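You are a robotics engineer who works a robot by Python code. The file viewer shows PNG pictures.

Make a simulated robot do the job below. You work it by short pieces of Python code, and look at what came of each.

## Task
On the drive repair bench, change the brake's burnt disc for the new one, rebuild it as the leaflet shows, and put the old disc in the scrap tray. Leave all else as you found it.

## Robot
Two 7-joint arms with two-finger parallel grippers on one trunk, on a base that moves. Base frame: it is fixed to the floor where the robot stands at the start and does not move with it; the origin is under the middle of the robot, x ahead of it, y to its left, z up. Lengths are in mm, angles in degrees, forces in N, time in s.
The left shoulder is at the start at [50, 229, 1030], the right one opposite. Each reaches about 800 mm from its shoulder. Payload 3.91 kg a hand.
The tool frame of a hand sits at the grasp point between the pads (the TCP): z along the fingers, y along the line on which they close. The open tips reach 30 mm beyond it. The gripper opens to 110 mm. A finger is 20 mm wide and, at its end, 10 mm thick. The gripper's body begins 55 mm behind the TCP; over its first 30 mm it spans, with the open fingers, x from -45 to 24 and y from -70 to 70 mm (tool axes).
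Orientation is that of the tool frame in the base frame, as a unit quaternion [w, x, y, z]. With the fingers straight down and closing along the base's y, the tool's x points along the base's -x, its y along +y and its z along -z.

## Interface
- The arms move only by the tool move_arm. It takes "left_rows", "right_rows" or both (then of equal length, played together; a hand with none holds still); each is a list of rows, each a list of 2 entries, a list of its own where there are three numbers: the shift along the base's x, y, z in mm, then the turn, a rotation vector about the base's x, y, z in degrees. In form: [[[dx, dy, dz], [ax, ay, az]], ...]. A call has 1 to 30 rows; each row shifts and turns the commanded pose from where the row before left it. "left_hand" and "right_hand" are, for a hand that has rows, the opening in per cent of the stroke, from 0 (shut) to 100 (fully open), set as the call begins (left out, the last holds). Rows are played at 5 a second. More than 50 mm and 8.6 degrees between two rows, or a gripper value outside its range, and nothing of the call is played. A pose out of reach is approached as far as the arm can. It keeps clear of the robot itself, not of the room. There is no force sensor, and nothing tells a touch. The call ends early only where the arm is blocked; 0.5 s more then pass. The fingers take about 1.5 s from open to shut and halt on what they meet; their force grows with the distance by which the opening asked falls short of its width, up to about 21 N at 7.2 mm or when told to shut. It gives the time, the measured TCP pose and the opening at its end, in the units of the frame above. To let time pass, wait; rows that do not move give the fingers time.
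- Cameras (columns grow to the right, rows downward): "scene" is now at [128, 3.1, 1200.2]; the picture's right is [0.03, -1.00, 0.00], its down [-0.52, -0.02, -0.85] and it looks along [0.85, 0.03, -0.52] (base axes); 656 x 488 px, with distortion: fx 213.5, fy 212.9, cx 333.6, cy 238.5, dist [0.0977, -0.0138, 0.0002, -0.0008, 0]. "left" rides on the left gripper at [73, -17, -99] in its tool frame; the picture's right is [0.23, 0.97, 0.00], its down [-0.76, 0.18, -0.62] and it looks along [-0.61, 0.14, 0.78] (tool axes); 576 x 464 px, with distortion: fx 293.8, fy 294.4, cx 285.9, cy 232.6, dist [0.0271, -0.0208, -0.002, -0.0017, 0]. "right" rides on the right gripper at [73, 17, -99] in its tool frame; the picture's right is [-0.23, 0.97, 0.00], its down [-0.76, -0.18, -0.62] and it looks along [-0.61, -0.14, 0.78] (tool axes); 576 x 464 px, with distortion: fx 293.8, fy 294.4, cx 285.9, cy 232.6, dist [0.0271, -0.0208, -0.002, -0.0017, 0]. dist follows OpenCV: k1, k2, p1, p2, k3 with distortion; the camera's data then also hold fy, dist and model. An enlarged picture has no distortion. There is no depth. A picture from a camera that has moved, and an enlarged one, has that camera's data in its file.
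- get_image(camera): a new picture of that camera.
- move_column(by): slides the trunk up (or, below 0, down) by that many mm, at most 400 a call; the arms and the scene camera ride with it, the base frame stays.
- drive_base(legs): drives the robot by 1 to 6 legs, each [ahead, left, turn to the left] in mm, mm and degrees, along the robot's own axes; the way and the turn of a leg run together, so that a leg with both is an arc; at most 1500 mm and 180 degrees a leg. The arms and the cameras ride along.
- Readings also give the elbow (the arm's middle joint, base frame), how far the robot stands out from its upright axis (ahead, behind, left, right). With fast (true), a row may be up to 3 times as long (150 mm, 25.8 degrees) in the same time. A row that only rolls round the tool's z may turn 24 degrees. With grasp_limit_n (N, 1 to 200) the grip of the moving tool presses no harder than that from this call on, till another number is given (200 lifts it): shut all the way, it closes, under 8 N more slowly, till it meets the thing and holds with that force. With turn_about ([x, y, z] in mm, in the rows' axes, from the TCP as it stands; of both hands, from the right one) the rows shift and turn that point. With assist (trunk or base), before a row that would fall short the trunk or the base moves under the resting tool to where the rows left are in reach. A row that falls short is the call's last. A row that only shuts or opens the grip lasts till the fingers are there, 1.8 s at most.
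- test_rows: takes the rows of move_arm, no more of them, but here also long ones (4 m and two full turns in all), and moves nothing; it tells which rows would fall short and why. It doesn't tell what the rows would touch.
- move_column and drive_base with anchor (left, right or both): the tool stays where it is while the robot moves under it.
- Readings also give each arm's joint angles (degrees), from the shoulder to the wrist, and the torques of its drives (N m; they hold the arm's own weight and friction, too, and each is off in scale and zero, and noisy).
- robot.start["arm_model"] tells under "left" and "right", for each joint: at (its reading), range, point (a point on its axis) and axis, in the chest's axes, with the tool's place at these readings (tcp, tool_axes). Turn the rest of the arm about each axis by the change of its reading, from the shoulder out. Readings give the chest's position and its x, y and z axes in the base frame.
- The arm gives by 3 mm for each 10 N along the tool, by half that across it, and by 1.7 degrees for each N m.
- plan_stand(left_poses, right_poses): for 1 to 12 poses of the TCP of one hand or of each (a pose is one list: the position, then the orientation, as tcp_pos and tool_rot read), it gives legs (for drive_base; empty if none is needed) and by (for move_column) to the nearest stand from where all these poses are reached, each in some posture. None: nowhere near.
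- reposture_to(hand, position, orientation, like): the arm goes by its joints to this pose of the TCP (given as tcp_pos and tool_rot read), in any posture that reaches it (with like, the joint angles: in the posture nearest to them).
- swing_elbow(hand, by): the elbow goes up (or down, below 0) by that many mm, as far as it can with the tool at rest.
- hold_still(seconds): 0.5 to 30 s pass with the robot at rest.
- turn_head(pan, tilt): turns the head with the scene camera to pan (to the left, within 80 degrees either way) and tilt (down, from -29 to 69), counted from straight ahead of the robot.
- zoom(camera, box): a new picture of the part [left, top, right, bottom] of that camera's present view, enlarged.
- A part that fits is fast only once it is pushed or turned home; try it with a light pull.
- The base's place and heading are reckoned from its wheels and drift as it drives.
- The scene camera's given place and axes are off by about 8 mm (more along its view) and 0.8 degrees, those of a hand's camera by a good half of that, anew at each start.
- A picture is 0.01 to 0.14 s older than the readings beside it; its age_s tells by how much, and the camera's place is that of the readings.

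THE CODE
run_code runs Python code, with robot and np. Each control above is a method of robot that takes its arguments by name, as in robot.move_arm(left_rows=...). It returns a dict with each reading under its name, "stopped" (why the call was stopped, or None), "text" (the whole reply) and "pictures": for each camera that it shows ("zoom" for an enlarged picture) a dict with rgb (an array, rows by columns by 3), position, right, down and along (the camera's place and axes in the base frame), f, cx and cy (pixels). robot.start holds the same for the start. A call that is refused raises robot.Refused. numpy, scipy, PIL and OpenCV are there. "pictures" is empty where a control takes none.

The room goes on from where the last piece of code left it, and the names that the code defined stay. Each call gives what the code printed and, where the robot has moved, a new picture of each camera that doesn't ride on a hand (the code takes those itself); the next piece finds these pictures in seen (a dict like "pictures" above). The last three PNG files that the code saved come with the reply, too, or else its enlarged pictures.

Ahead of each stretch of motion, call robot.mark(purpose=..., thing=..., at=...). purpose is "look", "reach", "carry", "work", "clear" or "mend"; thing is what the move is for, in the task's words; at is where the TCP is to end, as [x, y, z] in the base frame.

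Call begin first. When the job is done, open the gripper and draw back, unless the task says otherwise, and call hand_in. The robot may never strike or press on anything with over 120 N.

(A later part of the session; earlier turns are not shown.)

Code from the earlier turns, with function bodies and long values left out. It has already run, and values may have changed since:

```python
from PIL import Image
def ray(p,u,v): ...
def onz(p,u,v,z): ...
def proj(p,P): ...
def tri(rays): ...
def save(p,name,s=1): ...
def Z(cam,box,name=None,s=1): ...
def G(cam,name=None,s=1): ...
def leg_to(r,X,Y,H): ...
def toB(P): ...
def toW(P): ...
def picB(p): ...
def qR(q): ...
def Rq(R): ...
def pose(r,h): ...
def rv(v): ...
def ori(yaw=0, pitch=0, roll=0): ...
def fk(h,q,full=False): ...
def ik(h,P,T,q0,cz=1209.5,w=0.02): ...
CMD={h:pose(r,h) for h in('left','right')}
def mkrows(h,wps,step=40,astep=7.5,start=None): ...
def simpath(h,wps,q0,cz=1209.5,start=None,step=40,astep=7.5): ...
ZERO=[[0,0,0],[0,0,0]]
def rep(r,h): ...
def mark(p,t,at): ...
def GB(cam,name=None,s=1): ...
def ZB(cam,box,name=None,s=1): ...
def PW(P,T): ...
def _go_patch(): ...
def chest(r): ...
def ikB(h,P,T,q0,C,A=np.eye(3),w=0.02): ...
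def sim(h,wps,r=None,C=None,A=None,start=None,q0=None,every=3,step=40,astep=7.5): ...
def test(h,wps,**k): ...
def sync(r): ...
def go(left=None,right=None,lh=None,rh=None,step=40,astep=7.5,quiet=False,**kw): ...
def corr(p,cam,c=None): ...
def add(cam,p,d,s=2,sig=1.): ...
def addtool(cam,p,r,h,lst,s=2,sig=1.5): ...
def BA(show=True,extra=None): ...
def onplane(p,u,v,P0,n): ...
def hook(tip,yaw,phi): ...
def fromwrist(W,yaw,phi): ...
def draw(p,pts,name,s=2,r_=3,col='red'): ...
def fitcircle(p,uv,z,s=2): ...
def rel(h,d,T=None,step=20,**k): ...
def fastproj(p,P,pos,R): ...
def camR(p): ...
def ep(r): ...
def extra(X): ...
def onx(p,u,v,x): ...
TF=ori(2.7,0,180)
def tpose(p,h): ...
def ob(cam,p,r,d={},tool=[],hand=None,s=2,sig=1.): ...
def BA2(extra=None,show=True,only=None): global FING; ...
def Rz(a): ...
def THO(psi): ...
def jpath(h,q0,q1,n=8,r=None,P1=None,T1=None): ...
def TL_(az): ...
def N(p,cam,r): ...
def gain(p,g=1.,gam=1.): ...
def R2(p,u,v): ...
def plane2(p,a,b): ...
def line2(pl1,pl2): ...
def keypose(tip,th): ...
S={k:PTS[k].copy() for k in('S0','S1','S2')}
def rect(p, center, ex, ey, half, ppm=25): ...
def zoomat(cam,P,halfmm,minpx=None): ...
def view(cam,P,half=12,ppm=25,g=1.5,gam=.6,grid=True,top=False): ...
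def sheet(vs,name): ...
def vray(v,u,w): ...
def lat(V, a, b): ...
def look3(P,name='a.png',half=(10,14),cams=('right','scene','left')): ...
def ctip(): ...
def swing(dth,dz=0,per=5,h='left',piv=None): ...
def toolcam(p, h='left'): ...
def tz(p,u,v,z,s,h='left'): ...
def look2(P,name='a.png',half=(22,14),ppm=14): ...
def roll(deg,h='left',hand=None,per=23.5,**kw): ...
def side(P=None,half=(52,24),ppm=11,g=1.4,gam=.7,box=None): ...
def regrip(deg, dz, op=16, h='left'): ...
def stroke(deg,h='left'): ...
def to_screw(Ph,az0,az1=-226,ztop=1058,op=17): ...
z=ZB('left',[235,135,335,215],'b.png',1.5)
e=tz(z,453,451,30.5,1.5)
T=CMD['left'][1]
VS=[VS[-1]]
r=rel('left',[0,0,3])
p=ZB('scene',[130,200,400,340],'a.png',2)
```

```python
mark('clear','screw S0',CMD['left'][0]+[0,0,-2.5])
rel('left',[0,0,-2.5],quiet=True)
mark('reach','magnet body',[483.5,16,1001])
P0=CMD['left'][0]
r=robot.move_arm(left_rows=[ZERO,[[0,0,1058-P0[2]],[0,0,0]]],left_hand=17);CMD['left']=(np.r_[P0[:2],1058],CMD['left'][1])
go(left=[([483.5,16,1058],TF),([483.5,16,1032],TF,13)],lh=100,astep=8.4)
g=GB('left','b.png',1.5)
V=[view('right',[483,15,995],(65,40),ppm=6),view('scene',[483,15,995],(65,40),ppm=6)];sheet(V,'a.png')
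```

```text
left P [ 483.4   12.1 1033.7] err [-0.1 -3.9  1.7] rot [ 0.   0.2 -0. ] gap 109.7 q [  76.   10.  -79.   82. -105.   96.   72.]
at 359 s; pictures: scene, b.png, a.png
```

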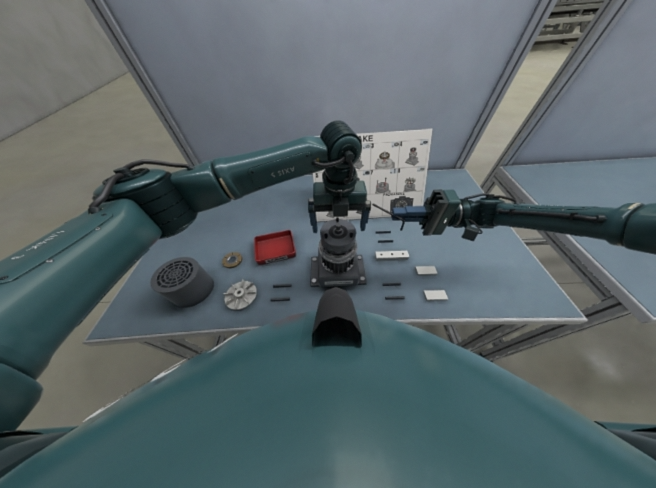

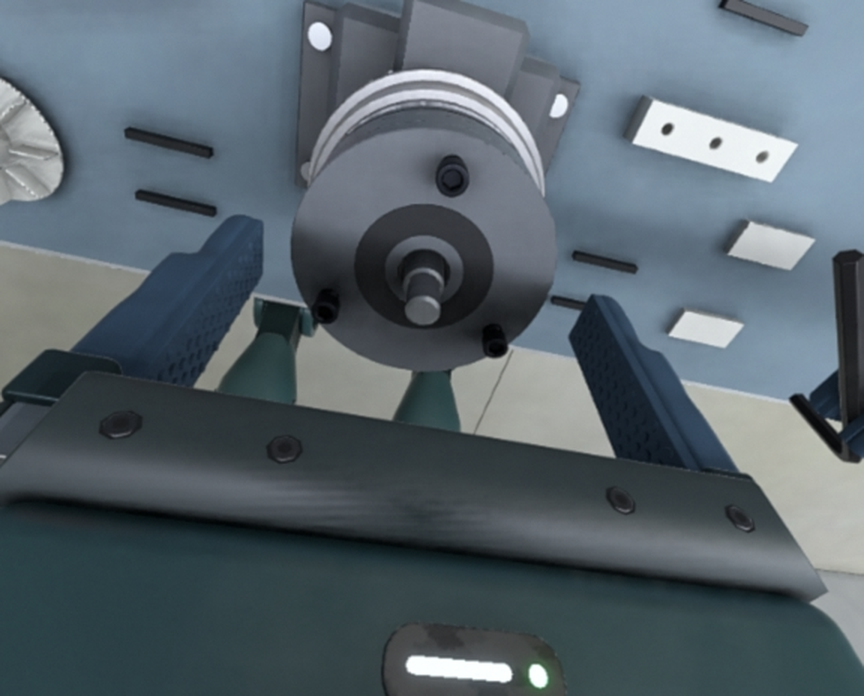

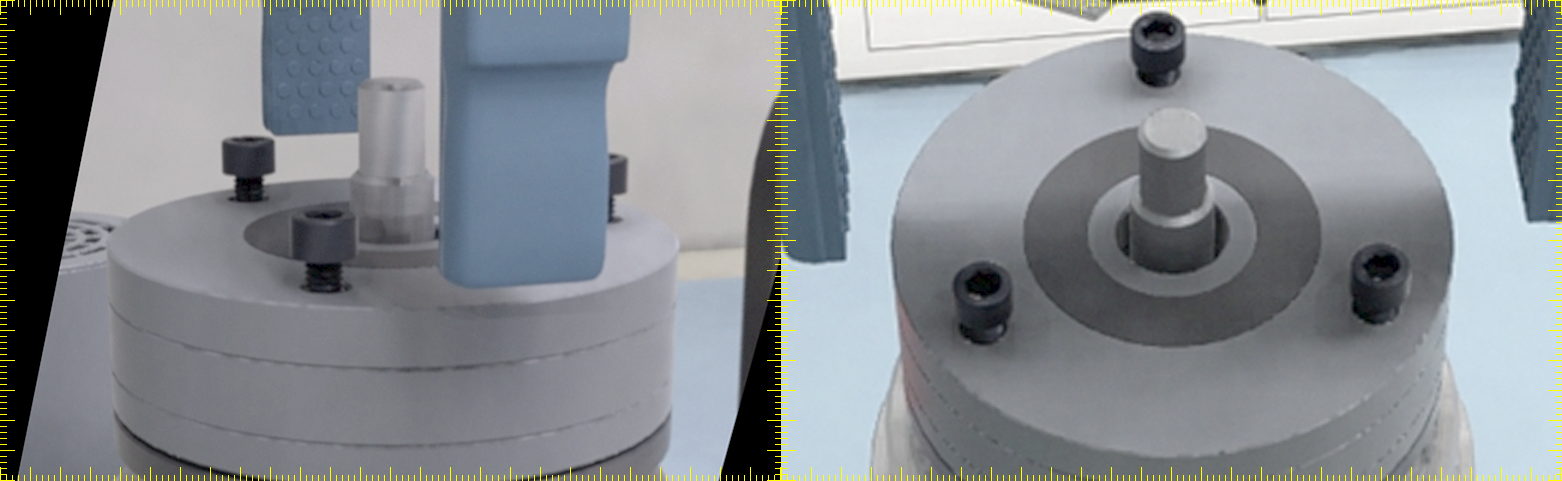

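```python
zl=ZB('left',[170,60,400,260],'b.png',1.5)
tc=toolcam(zl,'left')
def tview(tc,z,half=55,ppm=8,c=(0,0),g=1.3,gam=.7):
    # top view in the tool frame: right = +y_tool, up = +x_tool
    im=rect(tc,np.array([c[0],c[1],z],float),np.array([0,1.,0]),np.array([1.,0,0]),half,ppm)
    return (np.clip(im/255.*g,0,1)**gam*255).astype(np.uint8)
Image.fromarray(tview(tc,36)).save('a.png')
```

```text
at 359 s; pictures: b.png, a.png
```

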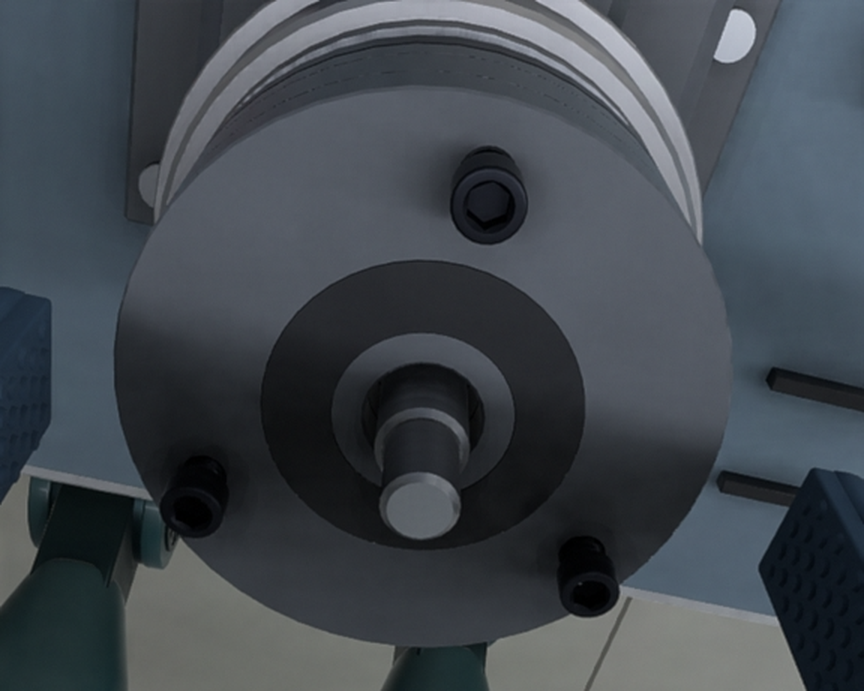

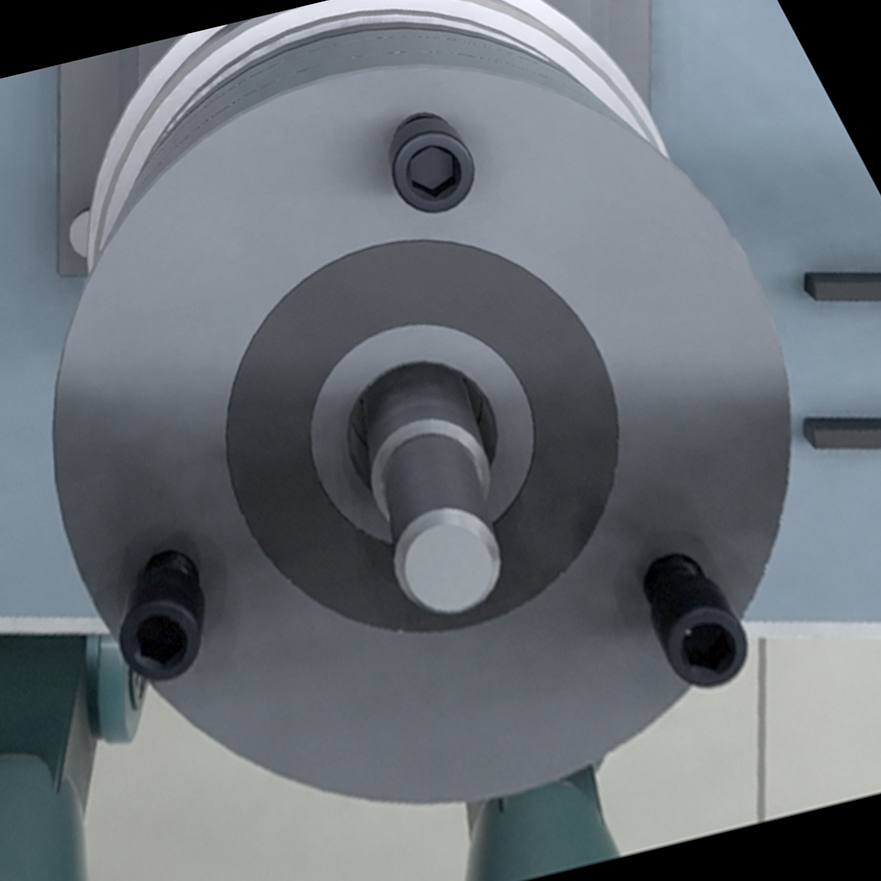

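```python
T=CMD['left'][1]
d=T@np.array([0.75,-2.25,0])
go(left=[(CMD['left'][0]+d+[0,0,-8],None,10),(CMD['left'][0]+d+[0,0,-29],None,10)])
MAGP=CMD['left'][0].copy()
r=go(left=[(None,None)],lh=0);print(r['left_joint torques']);tq0=np.array(r['left_joint torques']);MAGR=pose(r,'left')
mg0=ZB('left',[150,20,430,260],'b.png',1.5);mg0r=view('right',[483,15,985],(65,45),ppm=8);mg0s=view('scene',[483,15,985],(65,45),ppm=8);sheet([mg0r,mg0s],'a.png')
```

```text
left P [ 481.5   15.  1004.8] err [-2.6 -3.3  1.8] rot [ 0.   0.2 -0. ] gap 109.7 q [  73.   10.  -81.   81. -107.   94.   72.]
left P [ 481.4   14.5 1004.8] err [-2.7 -3.8  1.8] rot [-0.1  0.1 -0. ] gap 93.9 q [  73.   10.  -81.   81. -107.   93.   72.]
[16.39, 0.63, 4.46, 1.34, 0.0, 0.46, 0.03]
at 362 s; pictures: scene, b.png
```

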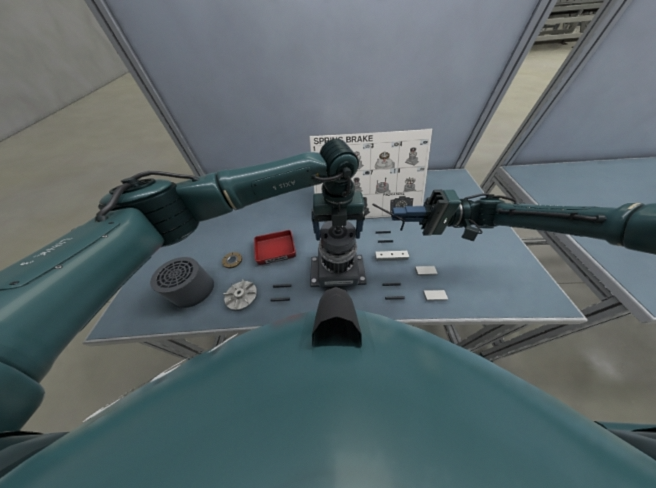

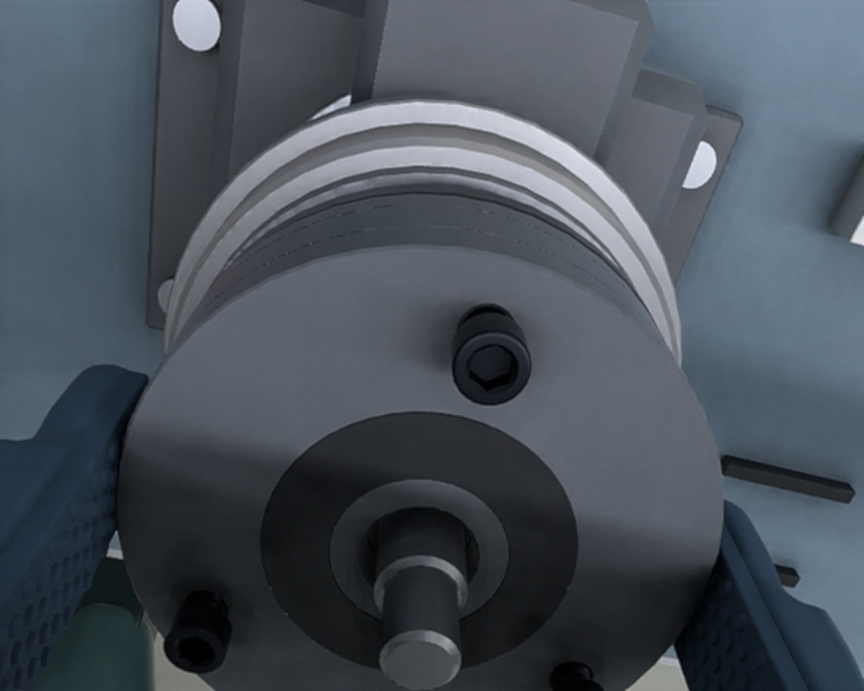

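```python
sheet([mg0r,mg0s],'c.png')
mg0=ZB('left',[130,60,450,330])
Image.fromarray(tview(toolcam(mg0),7,half=60,ppm=7)).save('d.png')
```

```text
at 362 s; pictures: d.png
```

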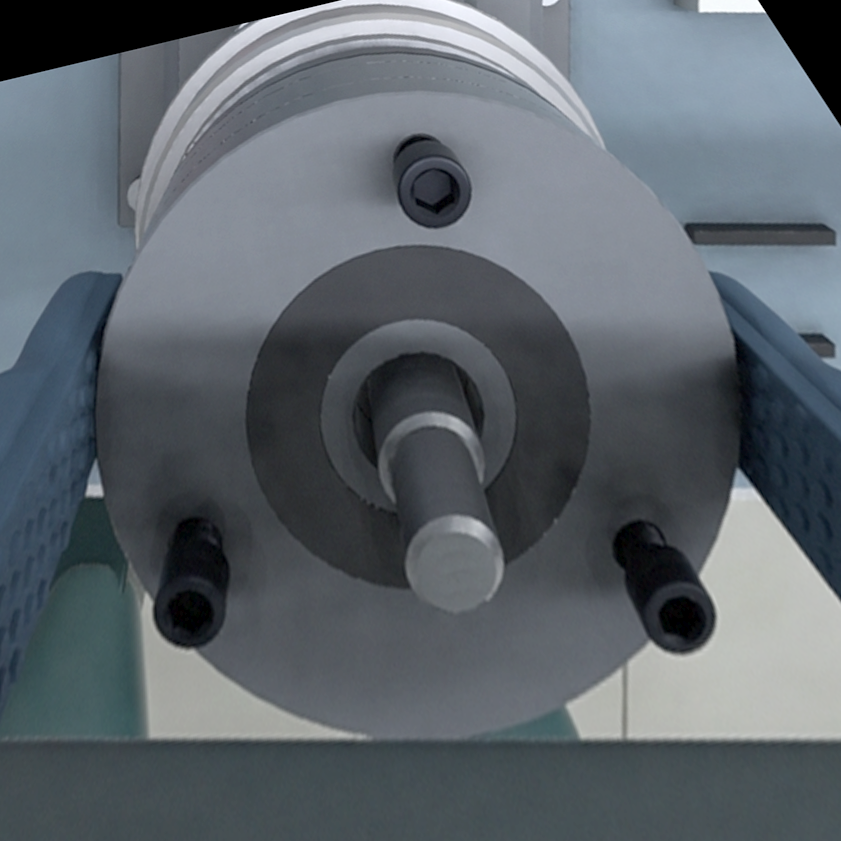

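```python
I=Image.open('c.png');print(I.size);I.resize((I.width*3//4,I.height*3//4),Image.LANCZOS).save('a.png')
```

```text
(2082, 721)
at 362 s; pictures: a.png
```

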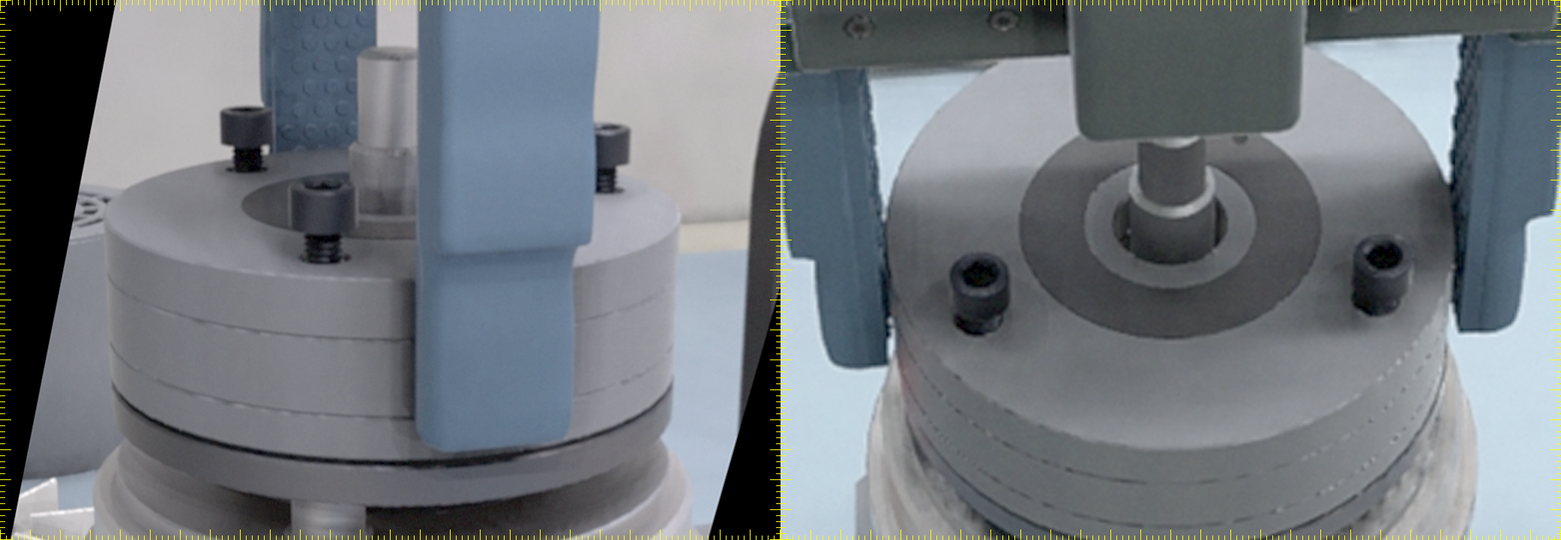

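```python
MAGB=np.array([570,455,836.])
mark('carry','magnet body with its screws',MAGB)
r=go(left=[(MAGP+[0,0,8],None,4),(MAGP+[0,0,27],None,10)]);print(r['left_joint torques'],np.array(r['left_joint torques'])-tq0)
V=[view('right',[483,15,985],(60,45),ppm=8),view('scene',[483,15,985],(60,45),ppm=8)];sheet(V,'a.png')
mg1=ZB('left',[130,20,450,290],'b.png',1.5)
```

```text
left P [ 484.4   16.8 1032.6] err [ 0.2 -1.5  2.6] rot [0.  0.2 0.1] gap 93.9 q [  76.   10.  -79.   82. -105.   96.   72.]
[21.92, -1.29, 8.28, 2.32, 0.01, -0.04, 0.11] [ 5.5 -1.9  3.8  1.   0.  -0.5  0.1]
at 363 s; pictures: scene, a.png, b.png
```

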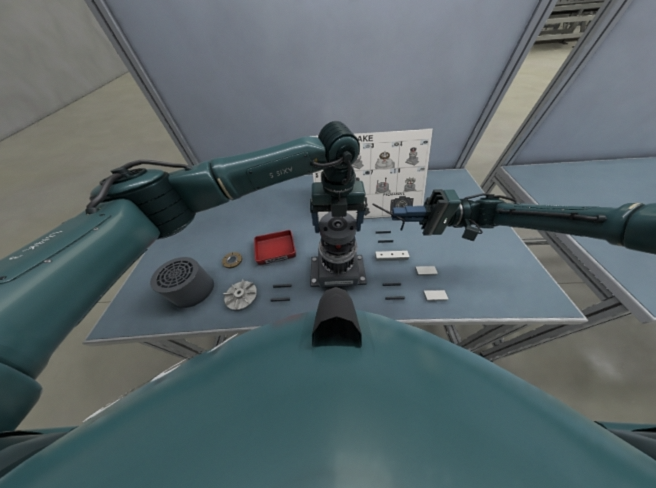

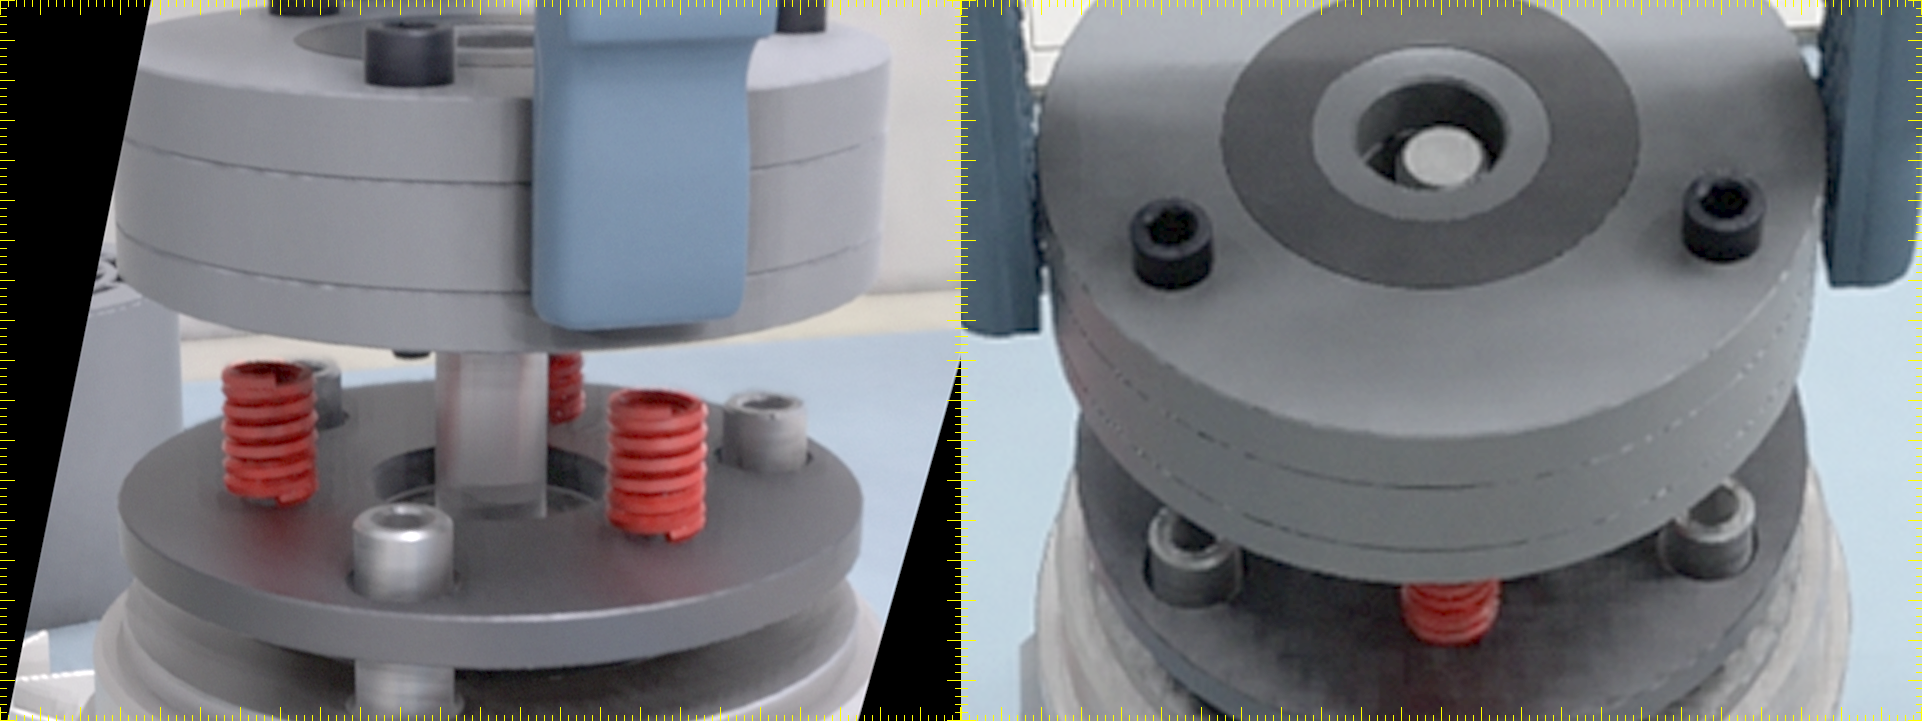

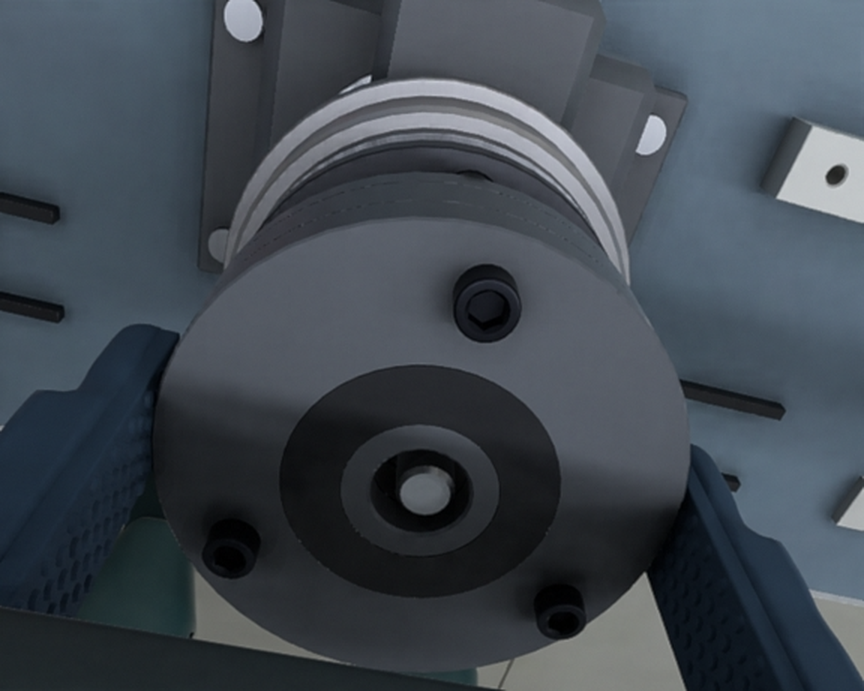

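```python
UP27=dict(V=V,r=pose(r,'left'),img=mg1)
r=go(left=[(MAGP+[-1,-0.5,50],None,12),(MAGP+[0,0,75],None,16),([492,70,1075],None,30),([540,300,1010],None,40),([568,445,900],None,35),([570,455,865],None,20),([570,455,846],None,10)])
print(r['left_joint torques'],chest(r));rep(r,'right')
V=[view('scene',[570,455,815],(70,45),ppm=8)];sheet(V,'a.png')
g=GB('left','b.png',1.5)
```

```text
left P [570.2 453.5 848.9] err [ 0.2 -1.5  2.9] rot [-0.1  0.2 -0. ] gap 93.9 q [  61.   37.  -75.   36. -101.   70.    1.]
[23.88, 5.8, 4.64, 1.57, 0.09, 0.12, 0.13] (array([  12.7,   24.4, 1266.3]), array([[ 1., -0.,  0.],
       [ 0.,  1.,  0.],
       [-0., -0.,  1.]]))
right P [ 500.8 -147.3 1041. ] err [0.8 2.7 1. ] rot [-0.2  0.3 -0. ] gap 4.9 q [  77.   50. -113.   75.   16.   68.  143.]
at 369 s; pictures: scene, a.png, b.png
```

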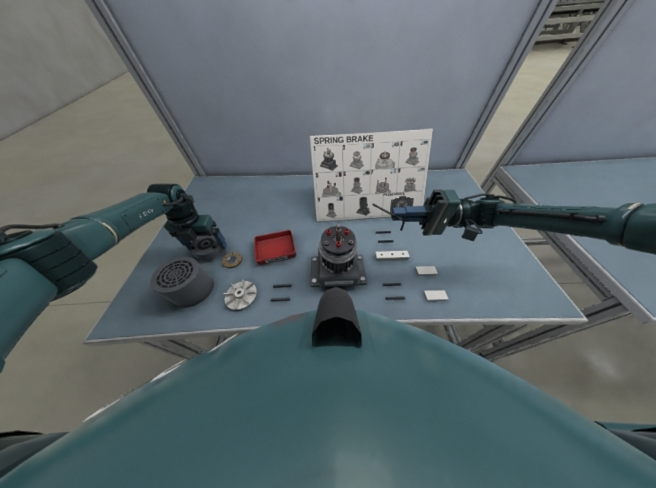

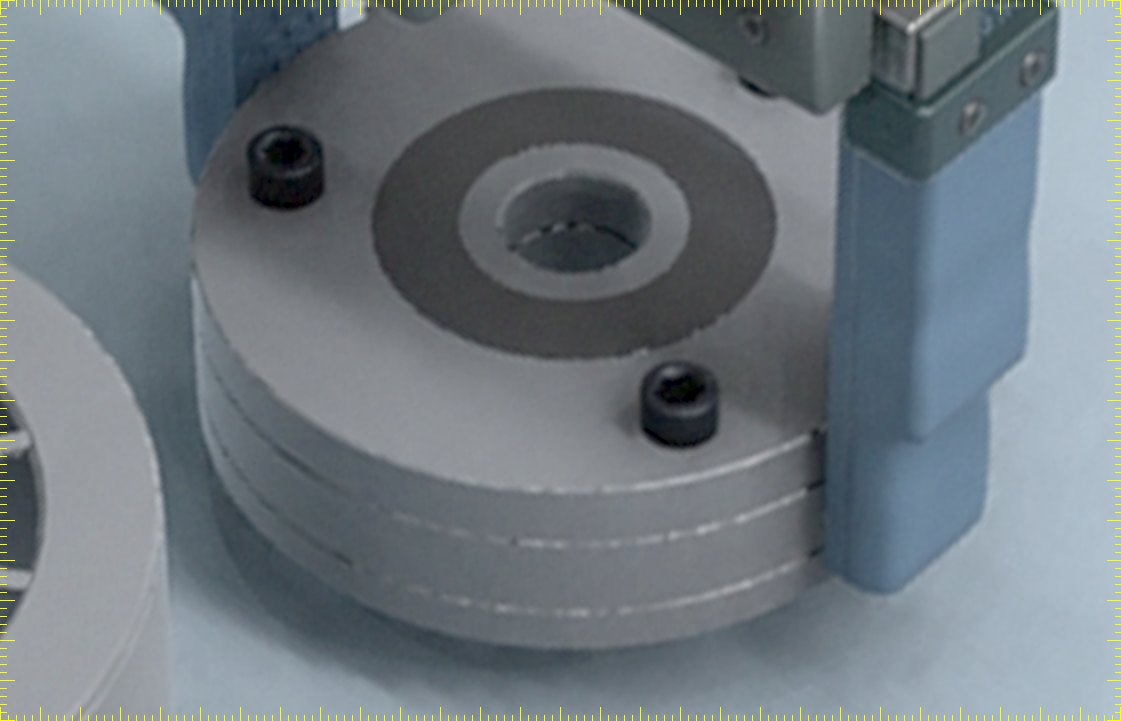

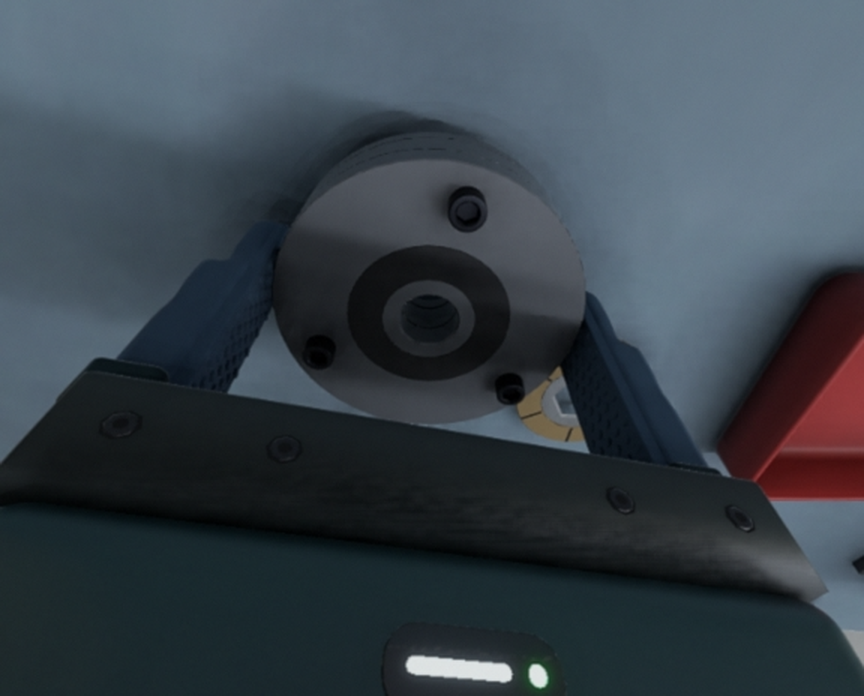

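```python
VS=[]
for dz in (-7,-3):
    r=rel('left',[0,0,dz],step=4);print(r['left_joint torques']);VS.append(view('scene',[570,455,815],(55,40),ppm=8))
sheet(VS,'a.png')
```

```text
left P [569.2 452.7 841.1] err [-0.8 -2.3  2.1] rot [-0.1  0.3 -0. ] gap 93.9 q [  61.   36.  -75.   34. -101.   69.   -0.]
[23.51, 5.51, 3.95, 1.8, 0.17, -0.09, 0.12]
left P [567.3 452.5 838. ] err [-2.7 -2.5  2. ] rot [-0.1  0.2 -0. ] gap 93.9 q [  60.   35.  -75.   33. -101.   69.   -1.]
[23.37, 5.84, 4.14, 1.96, 0.06, 0.0, 0.12]
at 370 s; pictures: scene, a.png
```

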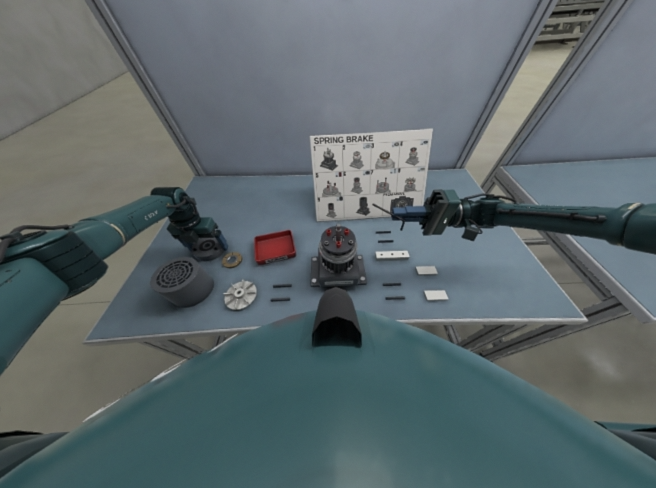

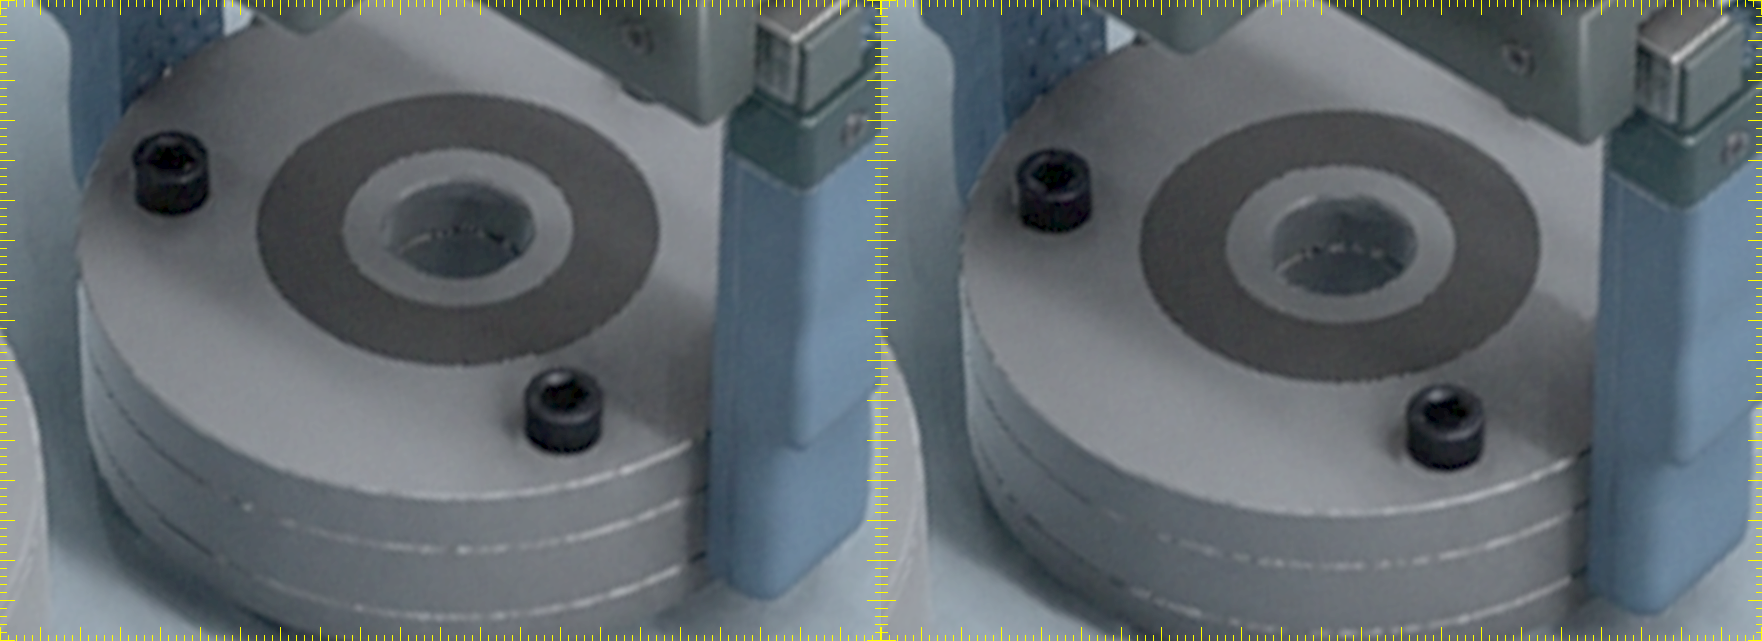

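```python
VS=[VS[-1]]
r=rel('left',[0,0,-3],step=3);print(r['left_joint torques']);VS.append(view('scene',[570,455,815],(55,40),ppm=8))
sheet(VS,'a.png')
```

```text
left P [569.6 452.6 835.3] err [-0.4 -2.4  2.3] rot [-0.1  0.2 -0. ] gap 93.9 q [  60.   35.  -75.   32. -101.   69.   -1.]
[23.5, 4.88, 3.95, 1.41, 0.18, 0.0, 0.02]
at 371 s; pictures: scene, a.png
```

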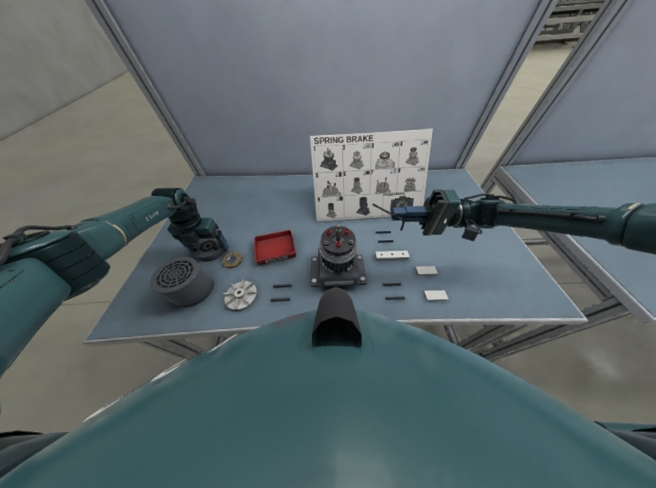

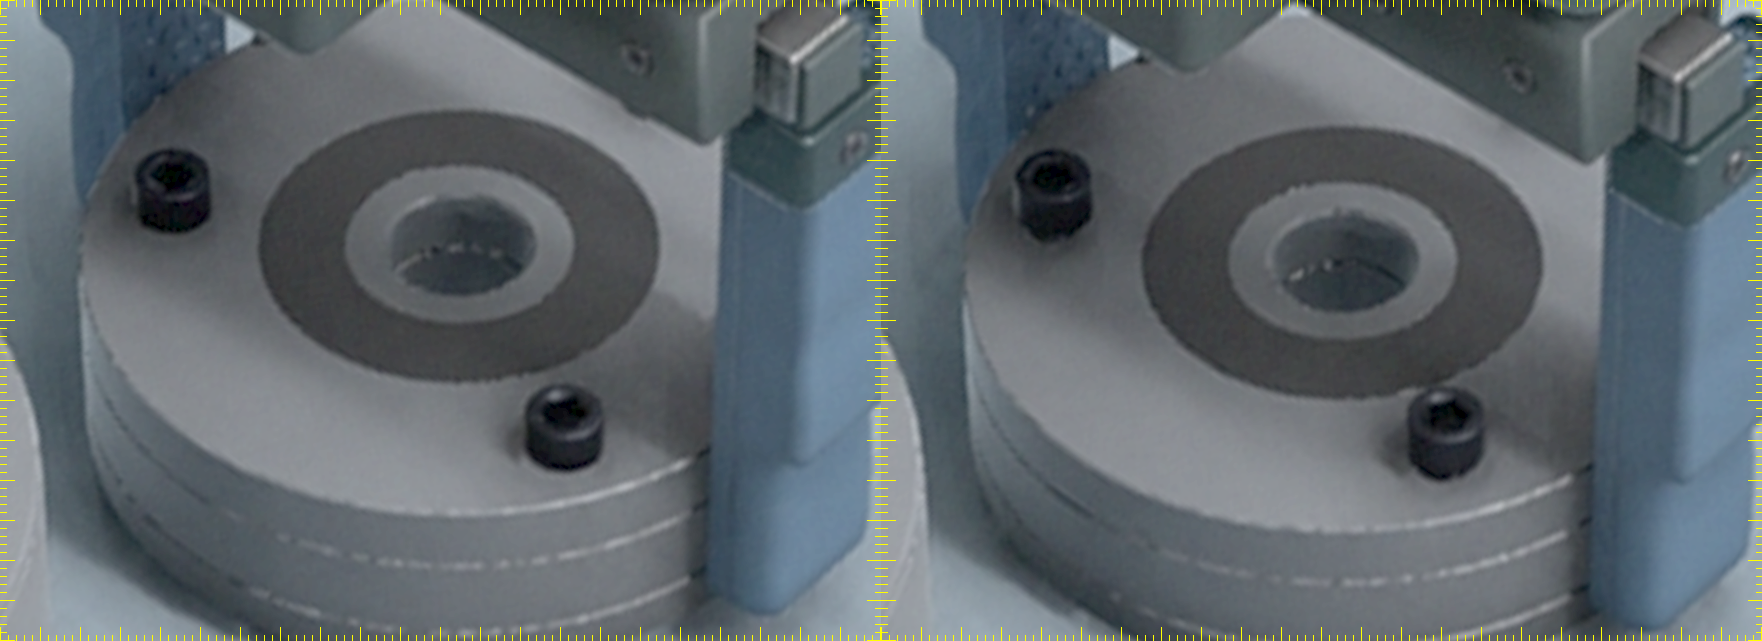

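```python
VS=[VS[-1]]
r=rel('left',[0,0,-2.5],step=3);print(r['left_joint torques']);VS.append(view('scene',[570,455,815],(55,40),ppm=8))
sheet(VS,'a.png')
```

```text
left P [568.7 451.7 833.8] err [-1.3 -3.3  3.3] rot [0.1 0.1 0.1] gap 93.9 q [  60.   35.  -75.   32. -101.   68.   -1.]
[21.15, 4.89, 3.4, 1.28, 0.05, -0.27, 0.08]
at 371 s; pictures: scene, a.png
```

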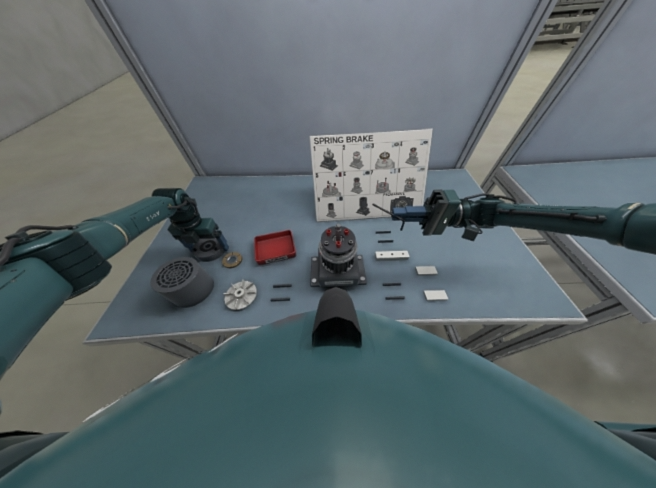

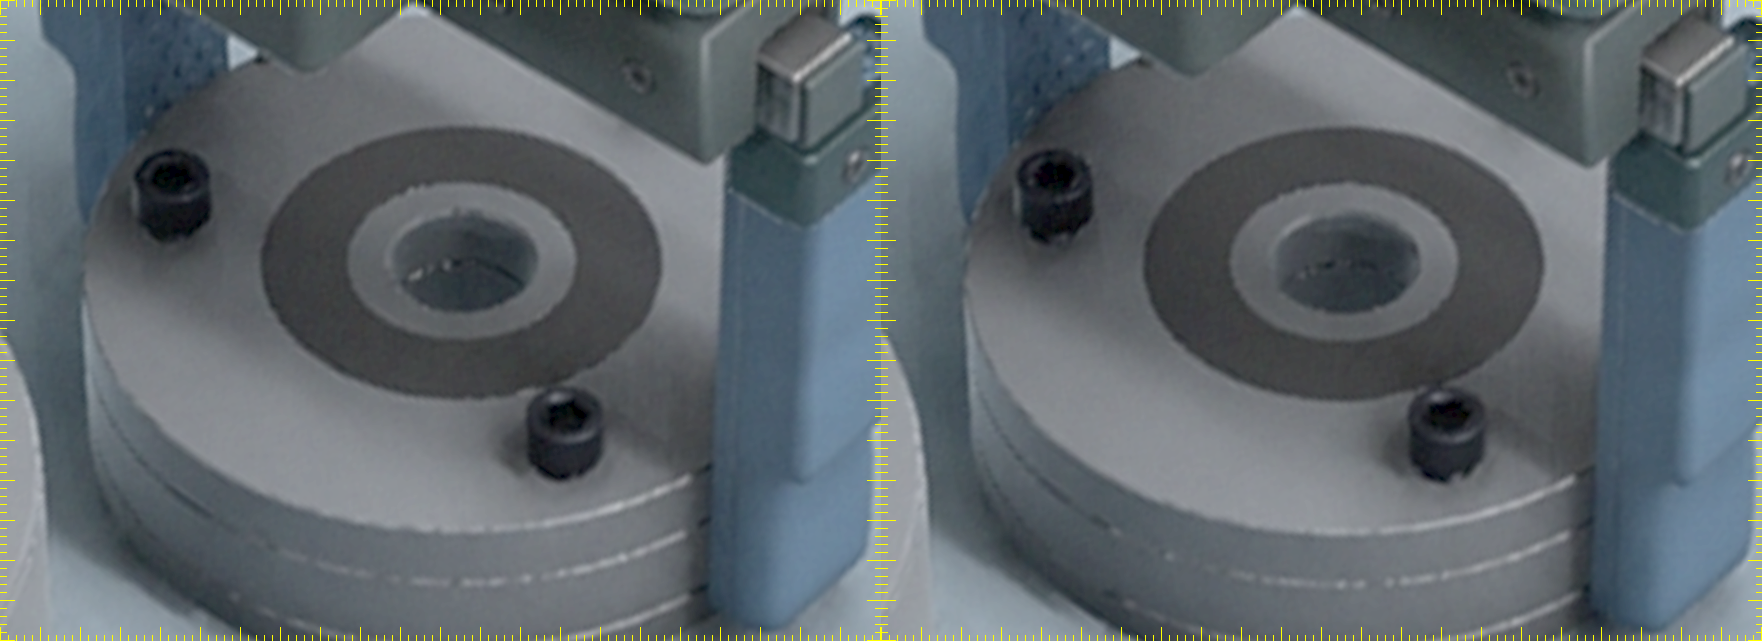

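```python
MAGB=CMD['left'][0].copy()+[0,0,2]
arm0=[view('right',[483,15,968],(58,40),ppm=8),view('scene',[483,15,968],(58,45),ppm=8)];sheet(arm0,'a.png')
V=[view('right',[483,15,967],52,ppm=9,top=True),view('scene',[483,15,967],52,ppm=9,top=True)];sheet(V,'b.png')
ZB('scene',[305,125,440,225],'c.png',2.2);
```

```text
at 371 s; pictures: a.png, b.png, c.png
```

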